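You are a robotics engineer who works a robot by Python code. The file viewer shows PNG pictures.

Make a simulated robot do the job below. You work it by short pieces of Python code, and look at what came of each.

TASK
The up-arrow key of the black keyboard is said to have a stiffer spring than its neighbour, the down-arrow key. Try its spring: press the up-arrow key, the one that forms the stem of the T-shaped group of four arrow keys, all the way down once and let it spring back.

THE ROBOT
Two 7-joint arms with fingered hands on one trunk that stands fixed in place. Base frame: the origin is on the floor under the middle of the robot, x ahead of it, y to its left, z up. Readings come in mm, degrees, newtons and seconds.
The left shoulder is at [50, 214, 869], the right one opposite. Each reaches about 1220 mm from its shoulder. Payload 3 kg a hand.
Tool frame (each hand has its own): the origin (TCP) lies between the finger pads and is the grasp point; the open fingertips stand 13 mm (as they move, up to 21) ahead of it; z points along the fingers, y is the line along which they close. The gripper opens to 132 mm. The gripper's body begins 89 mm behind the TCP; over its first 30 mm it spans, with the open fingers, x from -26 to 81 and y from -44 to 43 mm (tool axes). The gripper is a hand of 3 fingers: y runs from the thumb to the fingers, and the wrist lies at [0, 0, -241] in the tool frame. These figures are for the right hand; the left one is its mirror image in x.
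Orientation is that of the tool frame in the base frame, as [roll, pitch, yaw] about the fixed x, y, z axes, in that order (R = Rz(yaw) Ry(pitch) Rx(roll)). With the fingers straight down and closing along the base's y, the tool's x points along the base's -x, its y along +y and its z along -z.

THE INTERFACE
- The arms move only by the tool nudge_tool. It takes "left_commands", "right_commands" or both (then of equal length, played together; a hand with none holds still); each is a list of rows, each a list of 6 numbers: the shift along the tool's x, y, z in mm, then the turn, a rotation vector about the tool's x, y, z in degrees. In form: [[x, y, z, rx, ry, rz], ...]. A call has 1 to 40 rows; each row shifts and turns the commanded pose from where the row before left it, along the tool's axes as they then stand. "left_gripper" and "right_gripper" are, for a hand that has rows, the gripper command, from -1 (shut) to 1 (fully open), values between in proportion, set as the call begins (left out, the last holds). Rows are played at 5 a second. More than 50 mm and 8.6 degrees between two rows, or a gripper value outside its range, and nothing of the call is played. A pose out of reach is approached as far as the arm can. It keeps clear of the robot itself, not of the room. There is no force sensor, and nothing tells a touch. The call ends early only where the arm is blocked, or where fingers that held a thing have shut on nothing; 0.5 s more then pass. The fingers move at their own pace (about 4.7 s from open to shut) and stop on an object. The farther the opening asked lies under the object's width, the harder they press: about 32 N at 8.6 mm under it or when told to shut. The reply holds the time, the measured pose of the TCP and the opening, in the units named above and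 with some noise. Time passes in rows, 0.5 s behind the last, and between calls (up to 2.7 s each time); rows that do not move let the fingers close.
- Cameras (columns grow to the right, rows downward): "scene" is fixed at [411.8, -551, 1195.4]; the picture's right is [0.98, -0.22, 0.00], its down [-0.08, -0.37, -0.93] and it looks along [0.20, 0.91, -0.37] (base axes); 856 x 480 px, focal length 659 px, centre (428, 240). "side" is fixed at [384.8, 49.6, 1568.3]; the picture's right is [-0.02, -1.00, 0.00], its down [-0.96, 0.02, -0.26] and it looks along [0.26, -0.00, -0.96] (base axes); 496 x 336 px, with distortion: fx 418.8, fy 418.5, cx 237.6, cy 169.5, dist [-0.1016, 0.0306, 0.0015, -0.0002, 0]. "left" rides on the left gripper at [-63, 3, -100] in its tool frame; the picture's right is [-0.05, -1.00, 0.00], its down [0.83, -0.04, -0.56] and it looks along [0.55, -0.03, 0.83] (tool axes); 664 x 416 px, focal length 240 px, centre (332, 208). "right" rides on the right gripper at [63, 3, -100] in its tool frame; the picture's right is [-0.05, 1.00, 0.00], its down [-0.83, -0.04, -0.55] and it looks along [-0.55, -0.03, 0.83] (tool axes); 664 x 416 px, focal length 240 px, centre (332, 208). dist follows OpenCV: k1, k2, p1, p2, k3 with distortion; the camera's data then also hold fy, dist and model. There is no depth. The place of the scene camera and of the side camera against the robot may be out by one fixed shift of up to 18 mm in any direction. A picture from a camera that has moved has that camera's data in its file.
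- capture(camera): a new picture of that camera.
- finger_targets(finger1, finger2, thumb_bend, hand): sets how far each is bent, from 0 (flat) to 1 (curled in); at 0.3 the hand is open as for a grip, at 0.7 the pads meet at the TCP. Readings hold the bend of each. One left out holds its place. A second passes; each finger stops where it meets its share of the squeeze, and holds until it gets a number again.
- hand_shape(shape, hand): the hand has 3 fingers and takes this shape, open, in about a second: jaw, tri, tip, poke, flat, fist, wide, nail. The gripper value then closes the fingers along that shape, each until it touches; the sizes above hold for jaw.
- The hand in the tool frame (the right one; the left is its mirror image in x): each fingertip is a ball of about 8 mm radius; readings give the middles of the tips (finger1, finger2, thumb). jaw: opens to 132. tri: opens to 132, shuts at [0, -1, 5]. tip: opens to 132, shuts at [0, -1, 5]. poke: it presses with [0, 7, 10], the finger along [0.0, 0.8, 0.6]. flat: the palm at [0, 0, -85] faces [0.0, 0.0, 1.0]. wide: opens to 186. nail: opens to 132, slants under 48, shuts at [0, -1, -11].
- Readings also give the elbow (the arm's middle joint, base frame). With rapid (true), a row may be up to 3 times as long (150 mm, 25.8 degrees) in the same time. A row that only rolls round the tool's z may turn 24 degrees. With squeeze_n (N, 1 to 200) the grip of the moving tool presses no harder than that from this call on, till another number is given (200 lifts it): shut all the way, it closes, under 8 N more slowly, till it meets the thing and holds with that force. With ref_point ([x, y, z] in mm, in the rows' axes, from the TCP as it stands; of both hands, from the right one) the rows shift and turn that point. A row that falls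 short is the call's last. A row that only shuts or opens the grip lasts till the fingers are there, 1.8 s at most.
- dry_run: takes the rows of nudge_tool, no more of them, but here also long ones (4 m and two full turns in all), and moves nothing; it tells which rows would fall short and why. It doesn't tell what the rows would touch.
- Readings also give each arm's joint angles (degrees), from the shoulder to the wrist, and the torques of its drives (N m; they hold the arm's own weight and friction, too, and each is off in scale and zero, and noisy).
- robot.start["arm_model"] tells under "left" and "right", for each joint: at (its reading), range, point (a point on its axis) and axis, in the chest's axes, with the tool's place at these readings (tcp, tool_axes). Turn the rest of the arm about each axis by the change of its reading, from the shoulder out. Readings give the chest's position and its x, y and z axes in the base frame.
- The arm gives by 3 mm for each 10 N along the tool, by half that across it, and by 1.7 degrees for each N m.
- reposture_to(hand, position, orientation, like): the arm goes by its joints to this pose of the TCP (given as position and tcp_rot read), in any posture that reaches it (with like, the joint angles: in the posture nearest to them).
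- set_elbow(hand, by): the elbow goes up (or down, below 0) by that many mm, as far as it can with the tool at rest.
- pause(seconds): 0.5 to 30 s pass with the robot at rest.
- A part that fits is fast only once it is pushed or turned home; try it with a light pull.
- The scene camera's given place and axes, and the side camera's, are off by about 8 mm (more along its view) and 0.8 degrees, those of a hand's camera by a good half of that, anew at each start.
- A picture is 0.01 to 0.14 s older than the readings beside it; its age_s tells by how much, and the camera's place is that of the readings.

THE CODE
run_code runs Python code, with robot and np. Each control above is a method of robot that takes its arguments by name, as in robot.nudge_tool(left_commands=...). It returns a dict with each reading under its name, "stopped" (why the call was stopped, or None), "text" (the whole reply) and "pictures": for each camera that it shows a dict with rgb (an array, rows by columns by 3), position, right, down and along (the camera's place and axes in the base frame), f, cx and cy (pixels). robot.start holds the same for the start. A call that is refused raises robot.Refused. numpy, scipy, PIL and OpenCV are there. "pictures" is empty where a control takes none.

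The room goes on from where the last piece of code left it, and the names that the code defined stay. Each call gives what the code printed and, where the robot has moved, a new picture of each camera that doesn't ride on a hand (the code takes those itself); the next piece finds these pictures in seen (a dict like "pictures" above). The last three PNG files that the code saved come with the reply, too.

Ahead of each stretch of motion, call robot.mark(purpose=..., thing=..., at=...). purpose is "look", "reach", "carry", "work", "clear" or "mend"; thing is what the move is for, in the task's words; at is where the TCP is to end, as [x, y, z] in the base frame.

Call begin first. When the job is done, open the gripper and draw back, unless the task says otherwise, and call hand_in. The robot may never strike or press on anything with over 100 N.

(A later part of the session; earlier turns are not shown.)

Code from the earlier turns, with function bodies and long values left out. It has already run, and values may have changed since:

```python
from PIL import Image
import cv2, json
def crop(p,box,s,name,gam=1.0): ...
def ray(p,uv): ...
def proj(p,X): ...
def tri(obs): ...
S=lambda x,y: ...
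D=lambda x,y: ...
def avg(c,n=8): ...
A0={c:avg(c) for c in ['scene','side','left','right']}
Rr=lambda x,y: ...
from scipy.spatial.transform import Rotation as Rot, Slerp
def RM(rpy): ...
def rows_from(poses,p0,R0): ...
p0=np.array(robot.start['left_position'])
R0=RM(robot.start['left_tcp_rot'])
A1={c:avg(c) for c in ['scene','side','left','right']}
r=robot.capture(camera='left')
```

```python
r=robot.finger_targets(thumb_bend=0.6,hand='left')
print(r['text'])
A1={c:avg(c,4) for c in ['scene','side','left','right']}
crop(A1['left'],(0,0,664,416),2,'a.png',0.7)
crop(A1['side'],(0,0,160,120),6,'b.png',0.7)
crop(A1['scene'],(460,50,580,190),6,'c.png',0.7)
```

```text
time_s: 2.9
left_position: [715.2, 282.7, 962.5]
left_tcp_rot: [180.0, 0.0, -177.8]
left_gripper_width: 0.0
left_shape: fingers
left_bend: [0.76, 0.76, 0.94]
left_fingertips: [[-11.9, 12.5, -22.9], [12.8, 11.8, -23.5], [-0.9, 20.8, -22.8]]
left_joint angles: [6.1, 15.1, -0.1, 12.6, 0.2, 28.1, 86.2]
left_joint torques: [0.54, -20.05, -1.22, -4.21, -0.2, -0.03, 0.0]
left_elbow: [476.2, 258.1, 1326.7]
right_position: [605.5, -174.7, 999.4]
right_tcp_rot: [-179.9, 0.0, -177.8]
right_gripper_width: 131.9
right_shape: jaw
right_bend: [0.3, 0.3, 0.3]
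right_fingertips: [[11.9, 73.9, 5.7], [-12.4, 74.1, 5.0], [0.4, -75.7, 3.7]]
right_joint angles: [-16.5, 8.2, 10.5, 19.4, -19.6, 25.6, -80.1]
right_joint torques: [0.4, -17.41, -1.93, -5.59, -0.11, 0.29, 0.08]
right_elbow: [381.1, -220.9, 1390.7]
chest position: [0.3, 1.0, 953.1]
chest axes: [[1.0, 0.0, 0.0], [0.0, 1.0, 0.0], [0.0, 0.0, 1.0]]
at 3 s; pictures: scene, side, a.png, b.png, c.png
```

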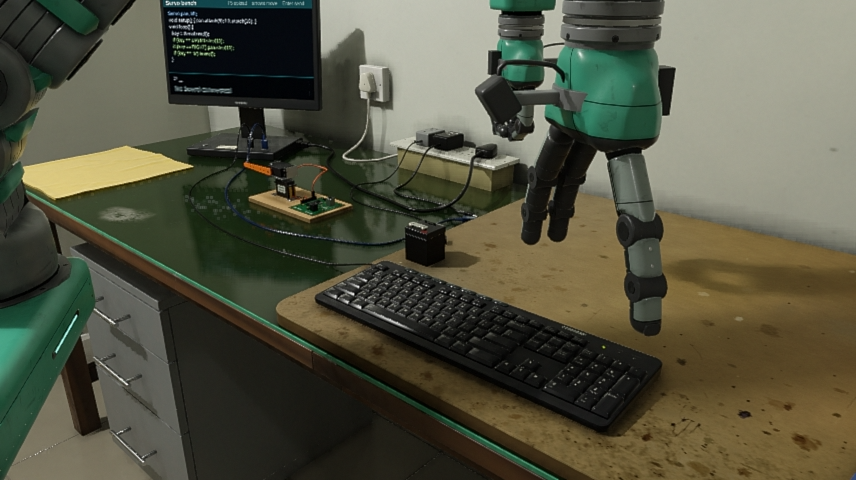

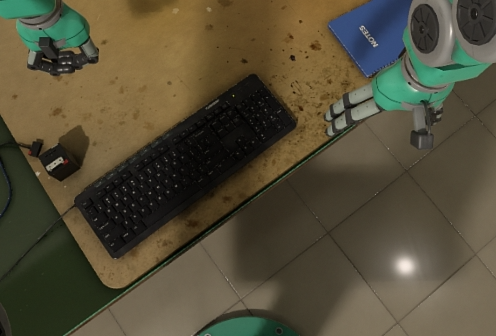

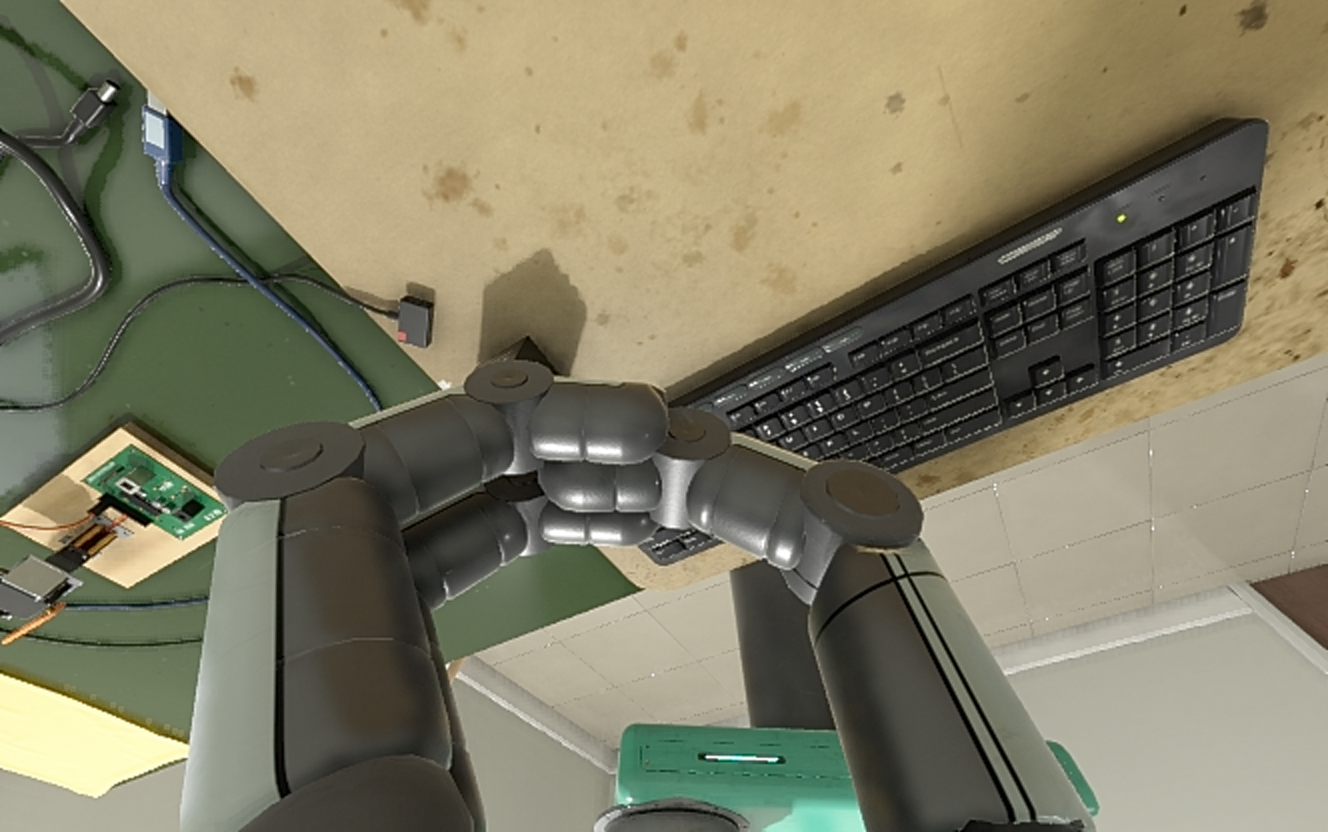

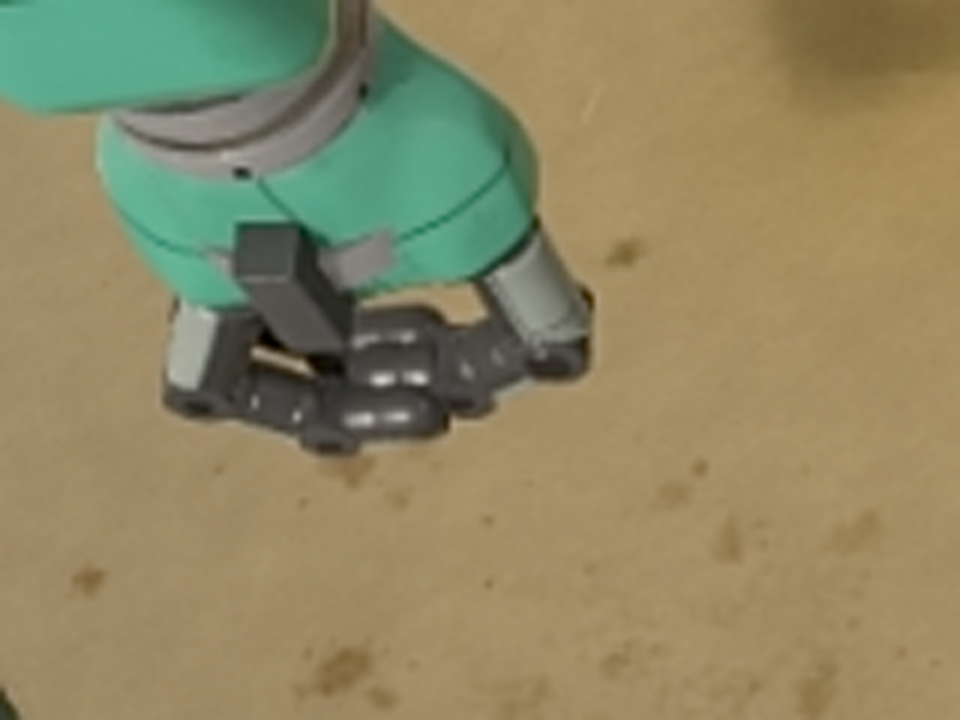

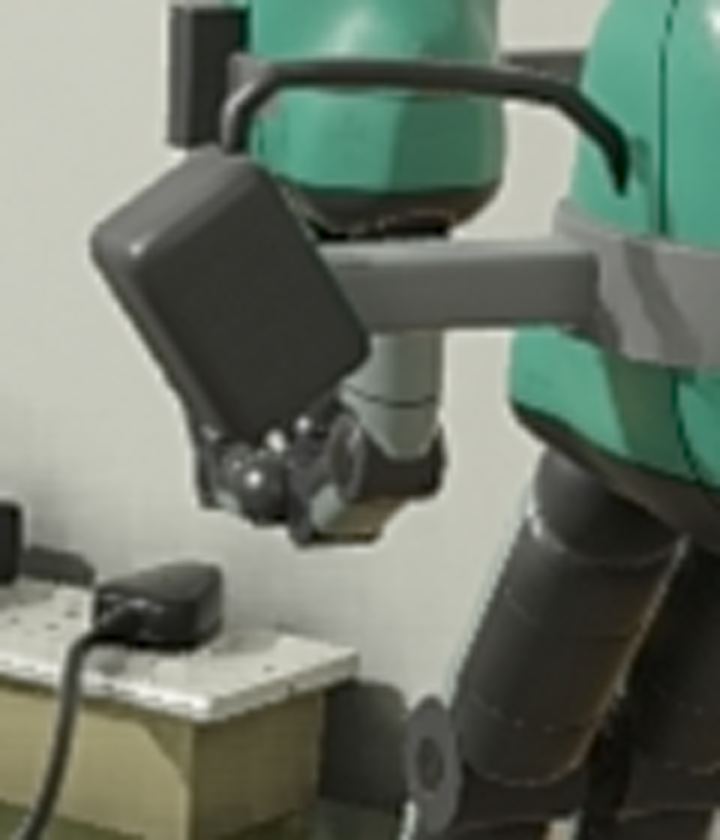

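```python
robot.mark(purpose="mend",thing="left thumb caught between the fingers",at=[715,283,962])
r=robot.finger_targets(finger1=0.92,finger2=0.92,thumb_bend=0.45,hand='left')
print(r['text'])
A1={c:avg(c,4) for c in ['scene','side','left','right']}
crop(A1['left'],(0,0,664,416),2,'a.png',0.7)
crop(A1['side'],(0,0,160,120),6,'b.png',0.7)
```

```text
time_s: 4.2
left_position: [715.2, 282.7, 962.5]
left_tcp_rot: [180.0, 0.0, -177.8]
left_gripper_width: 0.5
left_shape: fingers
left_bend: [0.84, 0.84, 0.81]
left_fingertips: [[-12.2, -11.4, -16.0], [11.8, -12.1, -16.0], [1.3, -1.4, -12.2]]
left_joint angles: [6.1, 15.1, -0.1, 12.6, 0.2, 28.1, 86.2]
left_joint torques: [0.27, -19.88, -1.49, -4.74, -0.26, 0.11, 0.03]
left_elbow: [476.2, 258.1, 1326.7]
right_position: [605.6, -174.7, 999.4]
right_tcp_rot: [-179.9, 0.0, -177.8]
right_gripper_width: 131.9
right_shape: jaw
right_bend: [0.3, 0.3, 0.3]
right_fingertips: [[11.9, 73.9, 5.7], [-12.4, 74.1, 5.0], [0.4, -75.7, 3.7]]
right_joint angles: [-16.5, 8.2, 10.5, 19.4, -19.6, 25.6, -80.1]
right_joint torques: [0.92, -18.46, -1.71, -5.68, -0.14, 0.18, 0.07]
right_elbow: [381.1, -220.9, 1390.7]
chest position: [0.3, 1.0, 953.1]
chest axes: [[1.0, 0.0, 0.0], [0.0, 1.0, 0.0], [0.0, 0.0, 1.0]]
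at 4 s; pictures: scene, side, a.png, b.png
```

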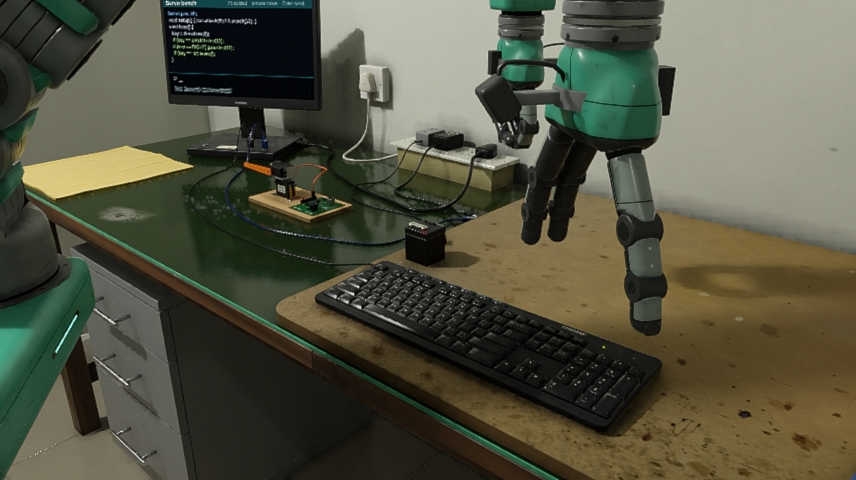

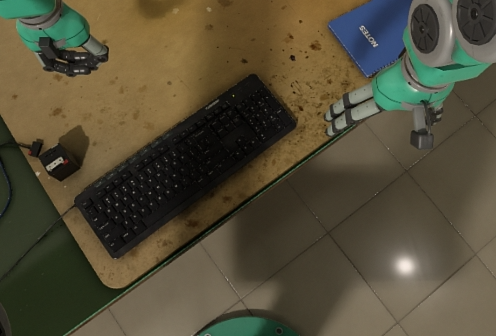

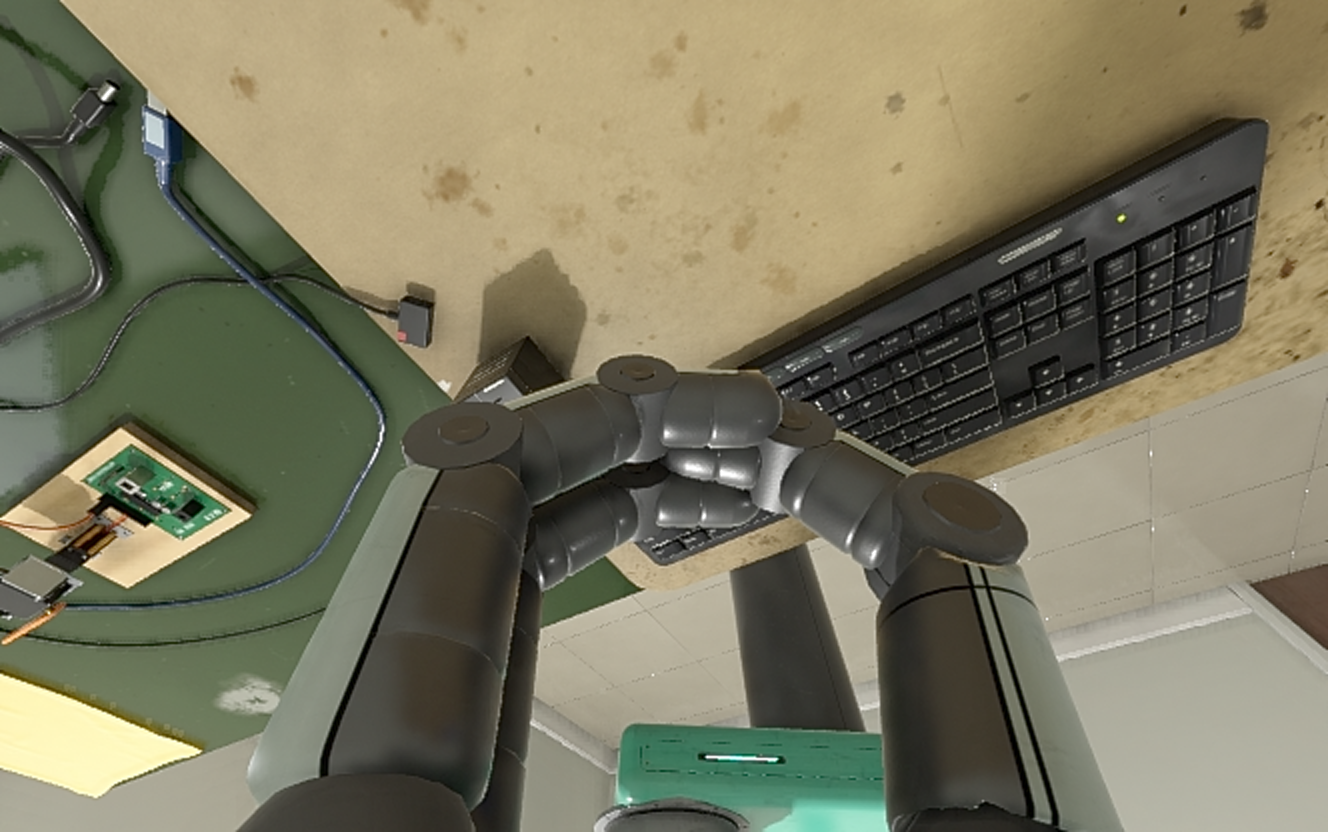

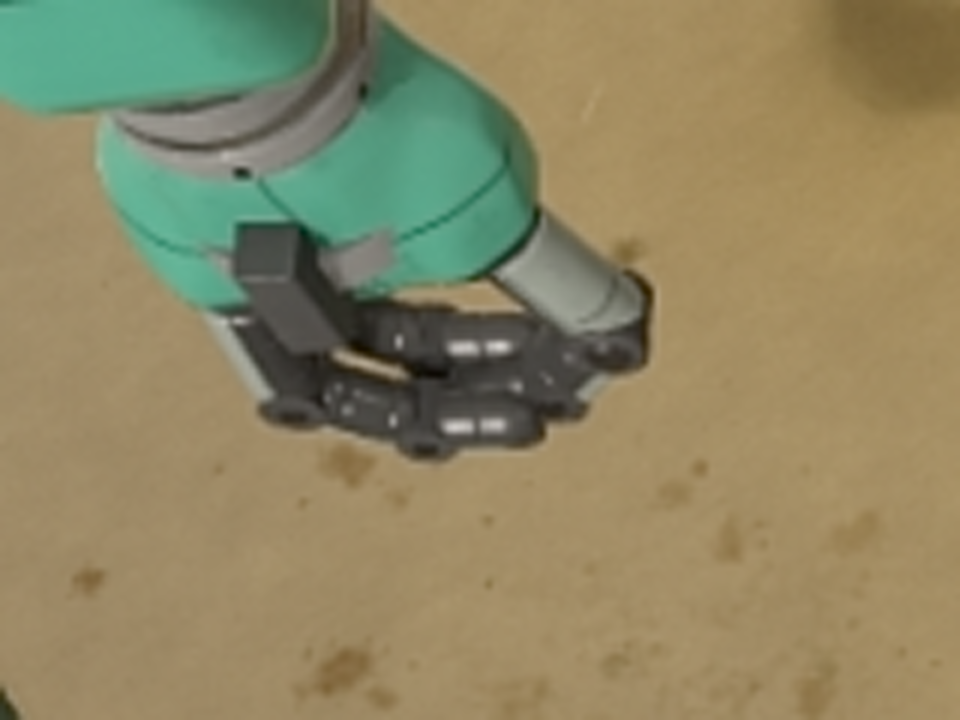

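```python
r=robot.finger_targets(finger1=1.0,finger2=1.0,thumb_bend=0.83,hand='left')
print(r['left_bend'],r['left_fingertips'],r['stopped'])
A1={c:avg(c,2) for c in ['side','left']}
crop(A1['left'],(0,0,664,416),2,'a.png',0.7)
crop(A1['side'],(0,0,160,120),6,'b.png',0.7)
```

```text
[0.83, 0.83, 0.76] [[-12.0, -9.9, -15.0], [12.0, -9.8, -15.0], [-0.2, 2.6, -9.7]] None
at 5 s; pictures: scene, side, a.png, b.png
```

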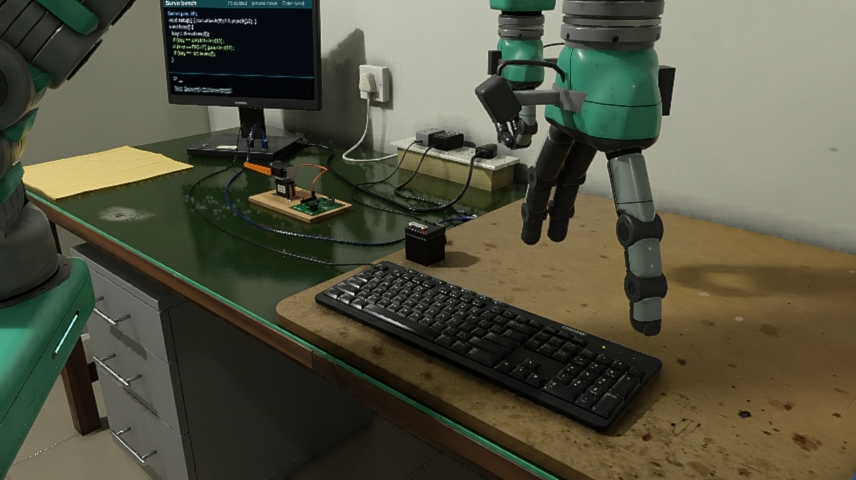

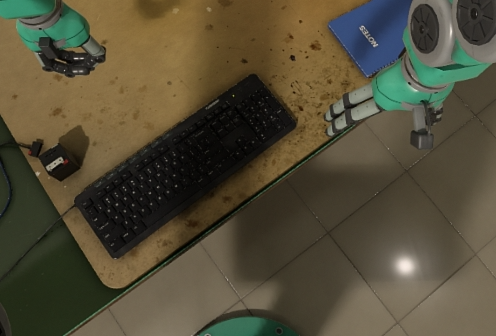

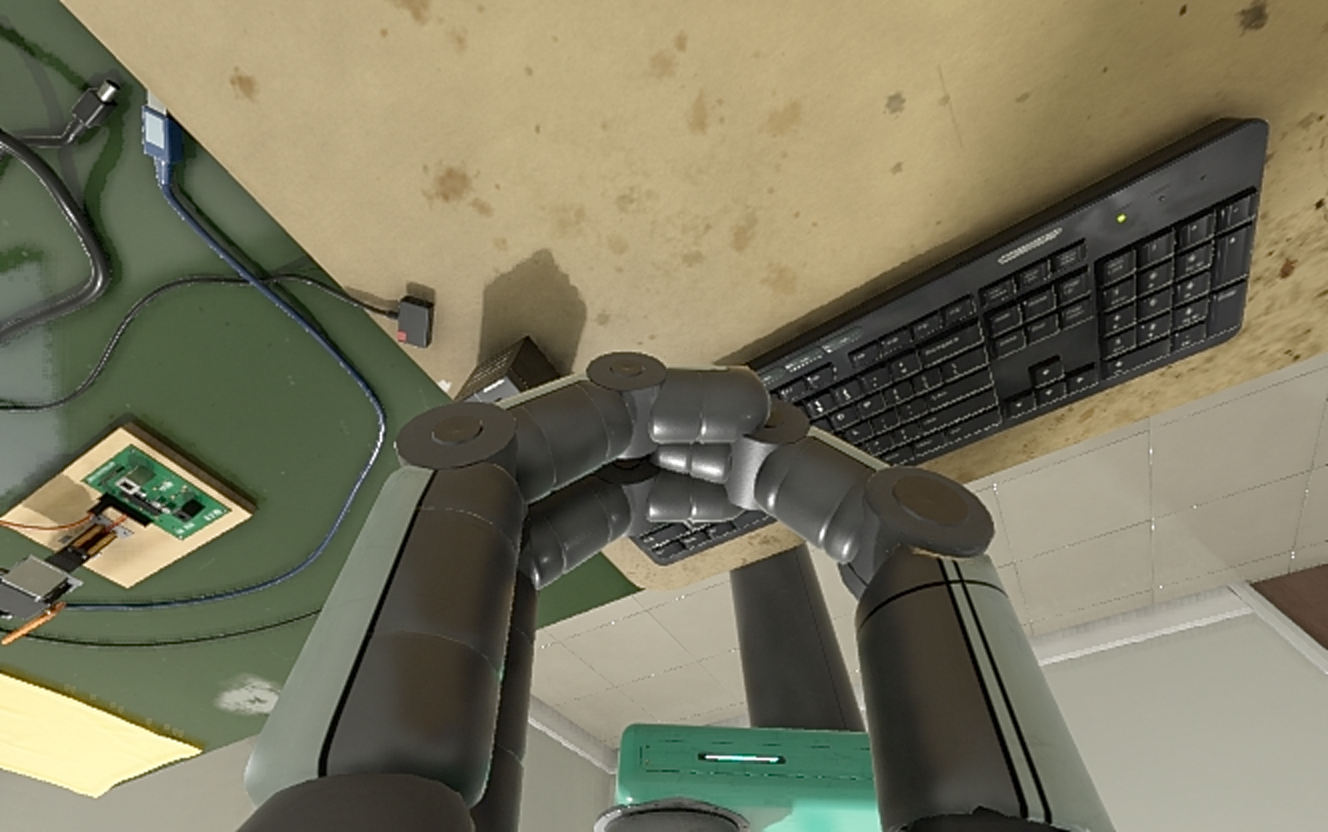

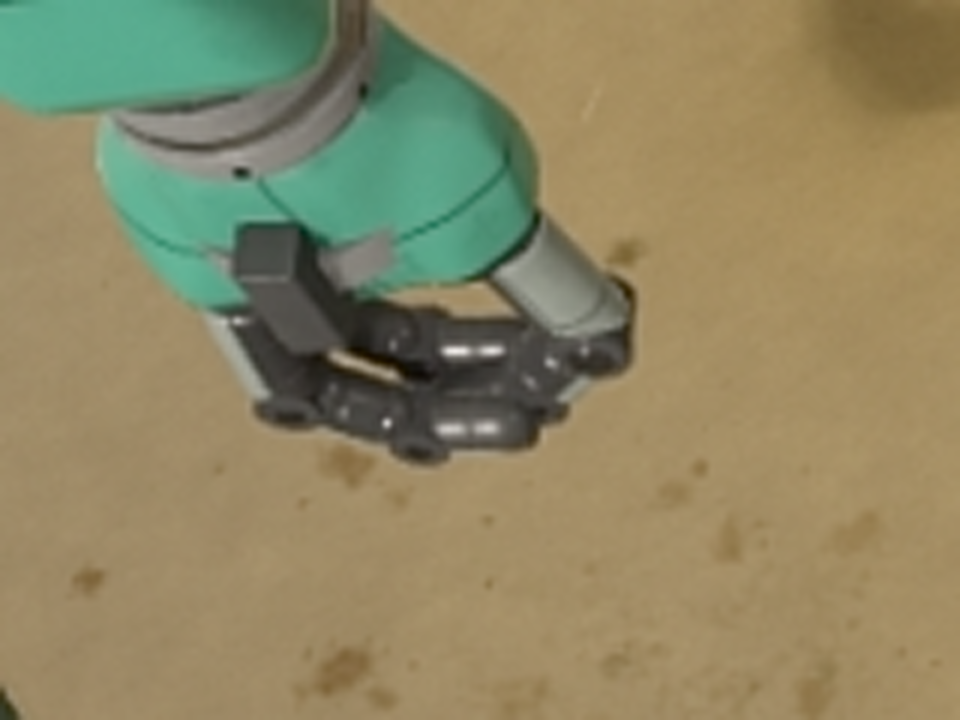

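```python
r=robot.finger_targets(thumb_bend=0.45,hand='left')
print(r['left_bend'],r['left_fingertips'],r['stopped'])
A1={c:avg(c,2) for c in ['side','left']}
crop(A1['left'],(0,0,664,416),2,'a.png',0.7)
crop(A1['side'],(0,0,160,120),6,'b.png',0.7)
```

```text
[0.86, 0.86, 0.84] [[-11.9, -17.3, -17.4], [11.5, -18.0, -17.5], [0.4, -5.5, -12.4]] None
at 6 s; pictures: scene, side, a.png, b.png
```

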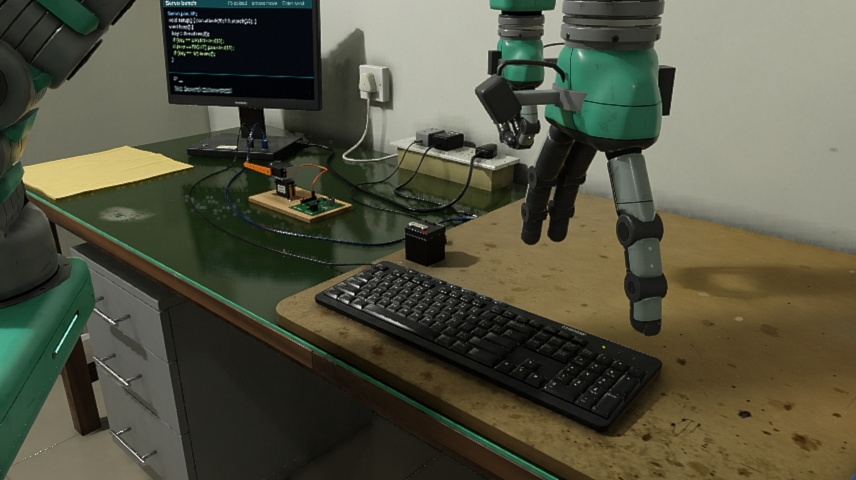

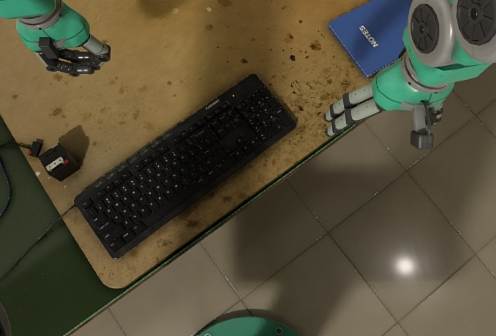

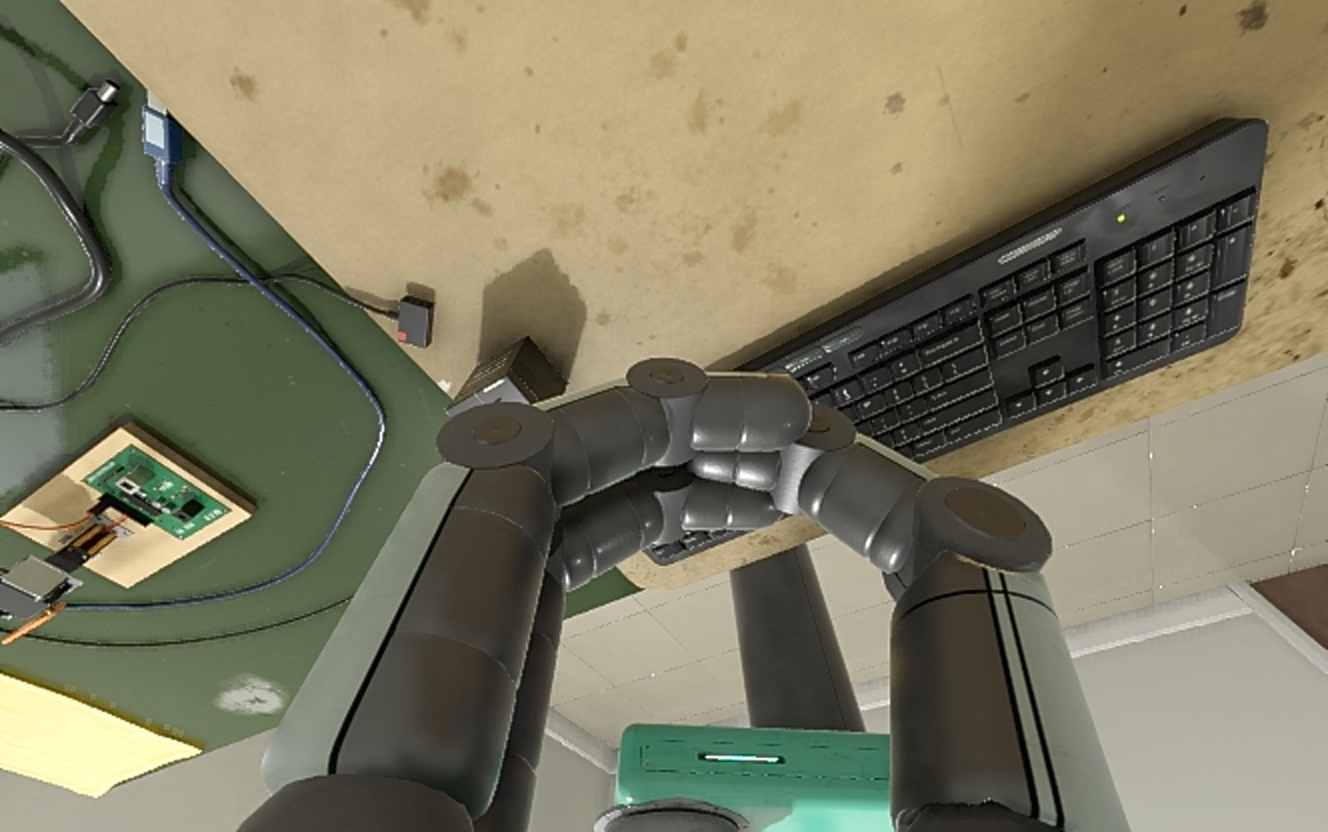

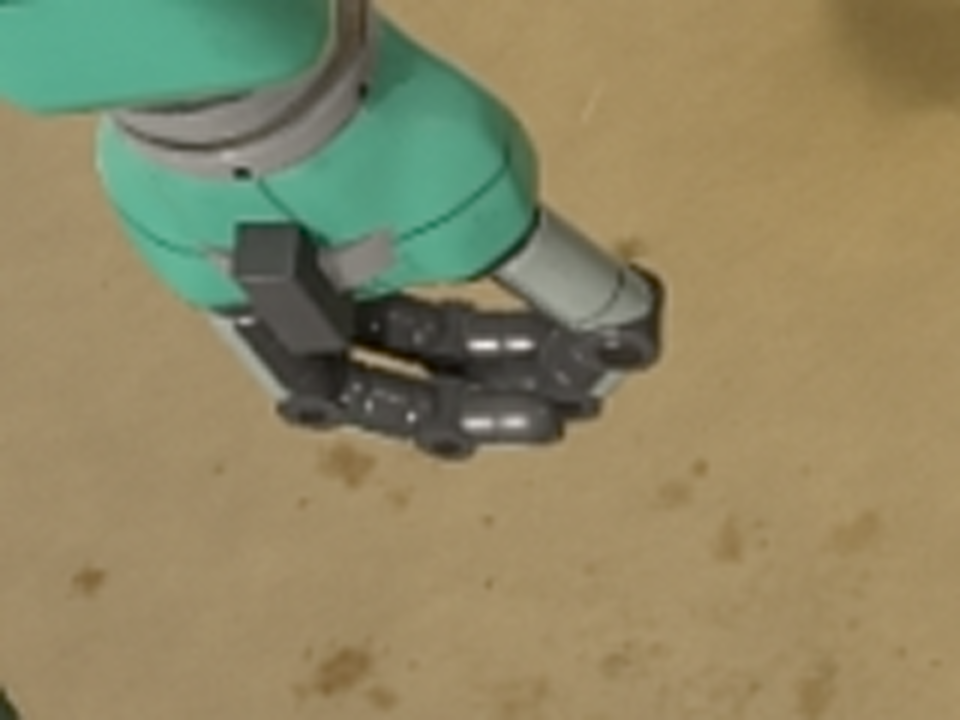

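```python
r=robot.hand_shape(shape='jaw',hand='left')
print(r['left_bend'],r['left_fingertips'],r['stopped'])
A1={c:avg(c,2) for c in ['side','left']}
crop(A1['left'],(0,0,664,416),2,'a.png',0.7)
```

```text
[0.35, 0.35, 0.31] [[-11.6, 66.1, 8.0], [11.7, 64.8, 8.1], [-0.3, -71.7, 6.1]] None
at 7 s; pictures: scene, side, a.png
```

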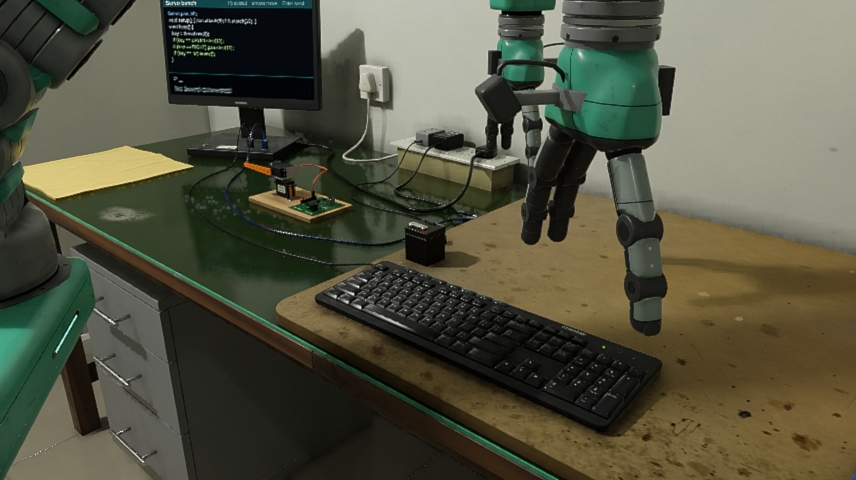

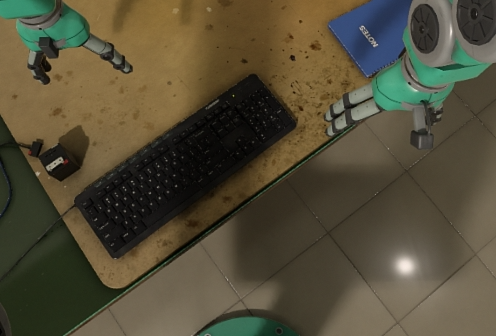

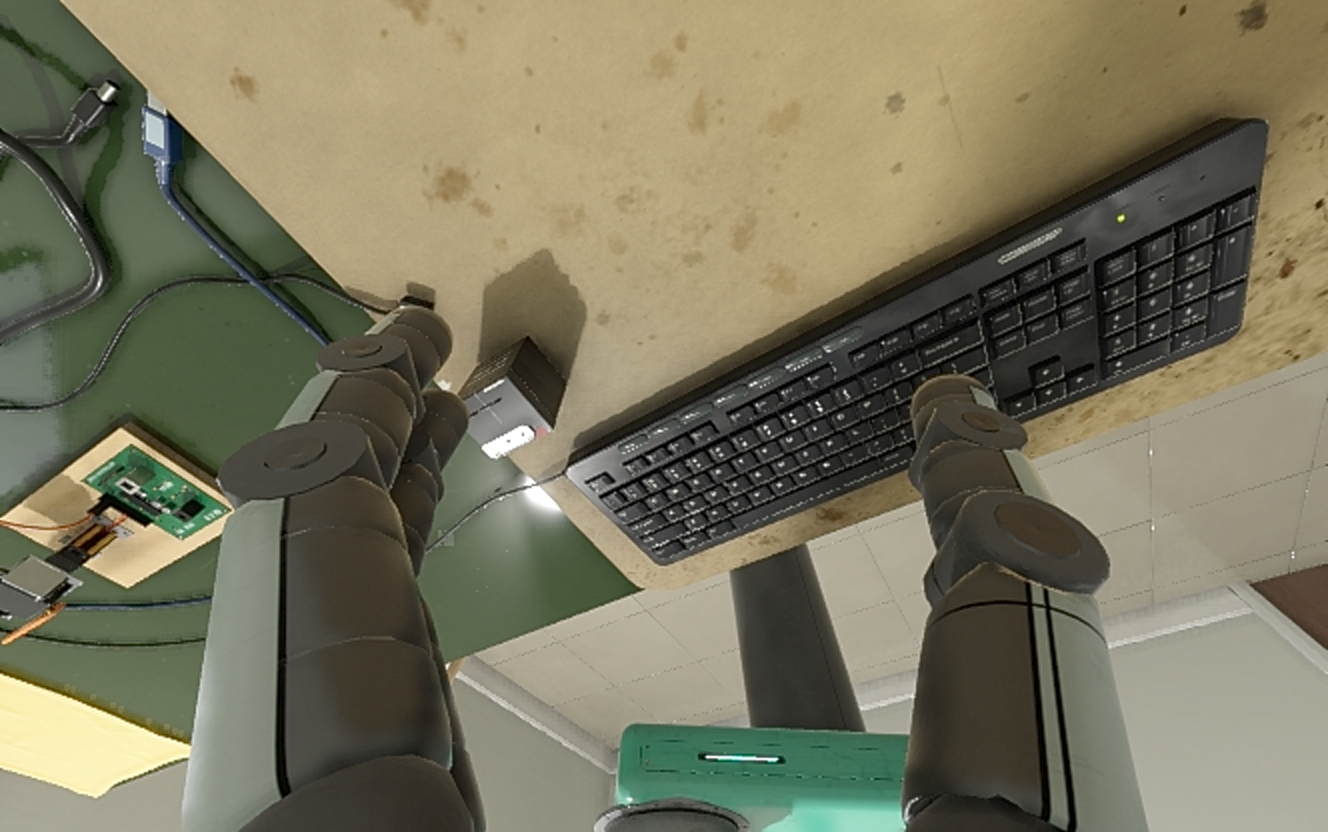

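```python
p0=np.array(r['left_position']);R0=RM(r['left_tcp_rot'])
tipT=np.array([0,-75.3,4.5])
R1=R0@Rot.from_rotvec([-11,0,0],degrees=True).as_matrix()
print('thumb',R1@tipT,'finger',R1@[12,74,5.5])
key=np.array([652,28.3,789.5])
p1=key+[0,0,8+40]-R1@tipT
def path(p0,R0,p1,R1,n):
    sl=Slerp([0,1],Rot.from_matrix([R0,R1]));out=[]
    for i in range(1,n+1):
        t=i/n;s=3*t*t-2*t**3
        out.append((p0+(p1-p0)*s,sl(s).as_matrix()))
    return out
rows=rows_from(path(p0,R0,p1,R1,10),p0,R0)
print(p1,robot.dry_run(left_commands=rows)['text'])
assert (R1@tipT)[2]<(R1@[12,74,5.5])[2]-20
robot.mark(purpose="reach",thing="up-arrow key of the black keyboard",at=[float(v) for v in p1])
r=robot.nudge_tool(left_commands=rows)
pc,Rc=p1.copy(),R1.copy()
print(r['text']); r2=r
A2={c:avg(c,6) for c in ['scene','side','left','right']}
crop(A2['left'],(0,0,664,416),2,'a.png',0.7)
crop(A2['left'],(380,100,540,230),7,'b.png',0.7)
crop(A2['scene'],(470,270,600,400),8,'c.png',0.6)
```

```text
thumb [  2.8045322  -73.00403667 -18.78523968] finger [-14.81994731  73.17489175   8.72091615]
[649.1954678  101.30403667 856.28523968] every row is in reach
left fingertips at the last pose, as now bent (base frame): [[659.0, 168.0, 861.0], [635.0, 167.0, 862.0], [652.0, 32.0, 837.0]]
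time_s: 9.7
left_position: [648.7, 101.3, 857.7]
left_tcp_rot: [169.2, 0.0, -177.9]
left_gripper_width: 132.0
left_shape: jaw
left_bend: [0.3, 0.3, 0.3]
left_fingertips: [[-11.7, 74.3, 6.0], [12.0, 73.4, 4.9], [0.7, -75.7, 3.7]]
left_joint angles: [-3.8, 14.1, -11.3, 18.5, 6.9, 21.8, 107.8]
left_joint torques: [0.15, -18.29, 1.48, -3.72, -0.46, 0.24, -0.01]
left_elbow: [449.8, 76.0, 1287.2]
right_position: [605.6, -174.7, 999.4]
right_tcp_rot: [-179.9, 0.0, -177.8]
right_gripper_width: 131.9
right_shape: jaw
right_bend: [0.3, 0.3, 0.3]
right_fingertips: [[11.9, 73.9, 5.7], [-12.4, 74.1, 5.0], [0.4, -75.7, 3.7]]
right_joint angles: [-16.5, 8.2, 10.5, 19.4, -19.6, 25.6, -80.1]
right_joint torques: [0.86, -18.94, -1.69, -5.96, -0.12, 0.28, 0.03]
right_elbow: [381.1, -220.9, 1390.7]
left joints allow a turn about the tool's z of: [290.0, -60.0]
chest position: [0.3, 1.0, 953.1]
chest axes: [[1.0, 0.0, 0.0], [0.0, 1.0, 0.0], [0.0, 0.0, 1.0]]
at 10 s; pictures: scene, side, a.png, b.png, c.png
```

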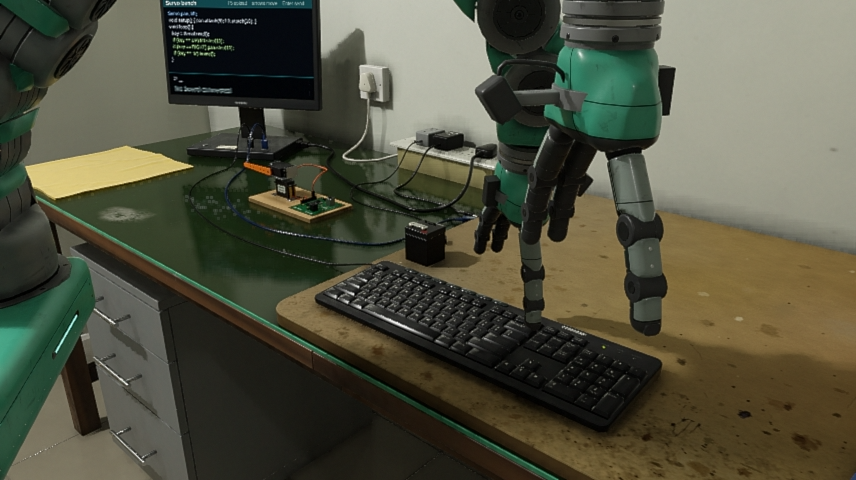

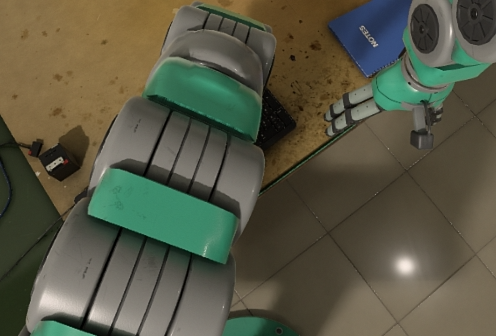

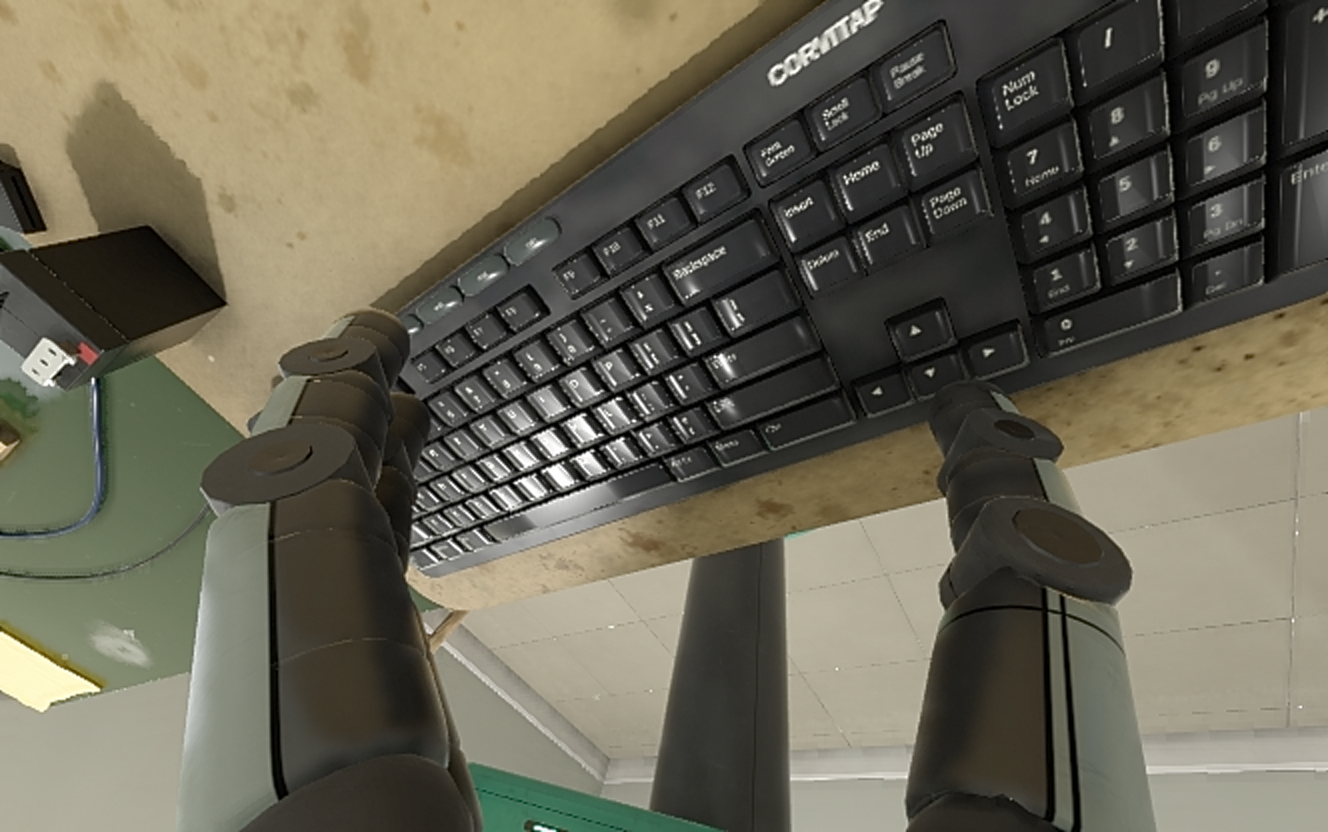

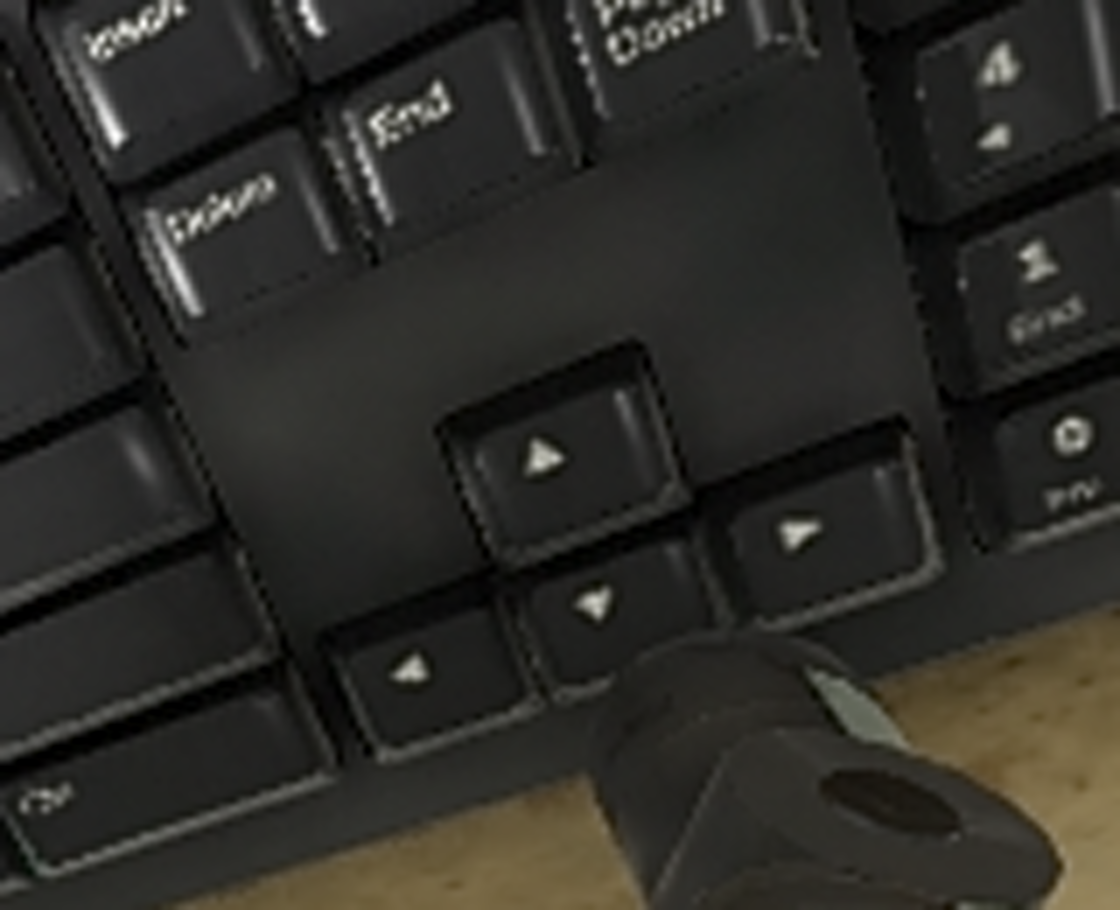

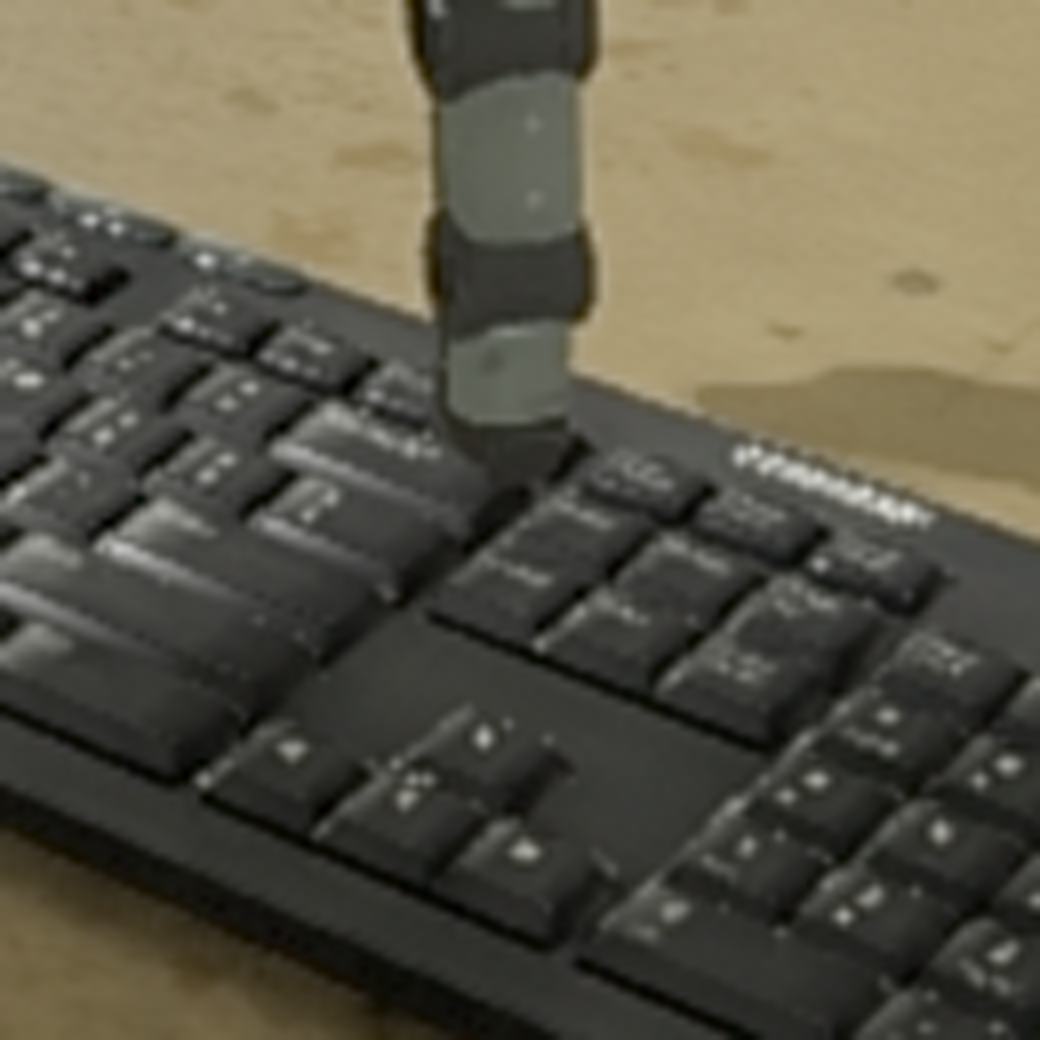

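```python
def cropm(p,box,s,name,gam=0.7,pts=[],balls=[]):
    x0,y0,x1,y1=box
    a=(np.clip(p['rgb'][y0:y1,x0:x1].astype(np.float32)/255,0,1)**gam*255).astype(np.uint8)
    a=cv2.resize(a,None,fx=s,fy=s,interpolation=cv2.INTER_CUBIC)
    for X in pts:
        uv=(proj(p,X)-[x0,y0])*s
        cv2.circle(a,(int(uv[0]),int(uv[1])),3,(255,0,0),-1)
    for X,rad in balls:
        d=X-p['position'];d/=np.linalg.norm(d);e=np.cross(d,[1,0,0.3]);e/=np.linalg.norm(e);g=np.cross(d,e)
        for t in np.linspace(0,2*np.pi,40):
            uv=(proj(p,X+rad*(np.cos(t)*e+np.sin(t)*g))-[x0,y0])*s
            cv2.circle(a,(int(uv[0]),int(uv[1])),1,(0,255,255),-1)
    if name: Image.fromarray(a).save(name)
    return a
A2={c:avg(c,8) for c in ['scene','side','left','right']}
def camR(p): 
    M=np.array([p['right'],p['down'],p['along']]).T
    U,_,V=np.linalg.svd(M);return U@V
# tool pose from camera pose
Rs=RM(robot.start['left_tcp_rot']);ps=np.array(robot.start['left_position'])
cT=Rs.T@(A0['left']['position']-ps); cR=Rs.T@camR(A0['left'])
print(cT,cR)
def toolpose(p):
    R=camR(p)@cR.T; return p['position']-R@cT,R
p2,R2=toolpose(A2['left']);print(p2,Rot.from_matrix(R2).as_euler('xyz',degrees=True))
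tips=[np.array(t) for t in [[-12,74,5.4],[12,74,5.4],[0,-75.5,4.1]]]
B=[(p2+R2@t,8) for t in tips]
print(B)
cropm(A2['right'],(460,90,600,200),8,'a.png',0.6,balls=B)
a=cropm(A0['left'],(450,175,540,255),8,None,0.6,balls=[(ps+Rs@t,8) for t in tips])
b=cropm(A0['left'],(135,145,225,225),8,None,0.6,balls=[(ps+Rs@t,8) for t in tips])
Image.fromarray(np.hstack([b,a])).save('b.png')
cropm(A2['left'],(480,0,664,190),6,'c.png',0.7)
print(tri([(A0['left'],(480+301/7,80+742/7)),(A2['left'],(380+543/7,100+458/7))]))
```

```text
[ -62.79186298    3.79235323 -100.        ] [[-5.22191471e-02  8.30242550e-01  5.54950871e-01]
 [-9.98635467e-01 -4.37497911e-02 -2.85159554e-02]
 [ 6.03825131e-04 -5.55682701e-01  8.31394234e-01]]
[649.1612422  100.13547082 858.45186658] [ 1.69088398e+02  3.48936639e-02 -1.77935118e+02]
[(array([658.49321665, 174.20410711, 867.16457977]), 8), (array([634.50880512, 173.33935868, 867.14996355]), 8), (array([651.81559853,  26.82462345, 840.13427806]), 8)]
(array([648.94627717,  23.12828832, 781.75240114]), [array([ 0. , -0.1]), array([-0. ,  0.2])])
at 10 s; pictures: a.png, b.png, c.png
```

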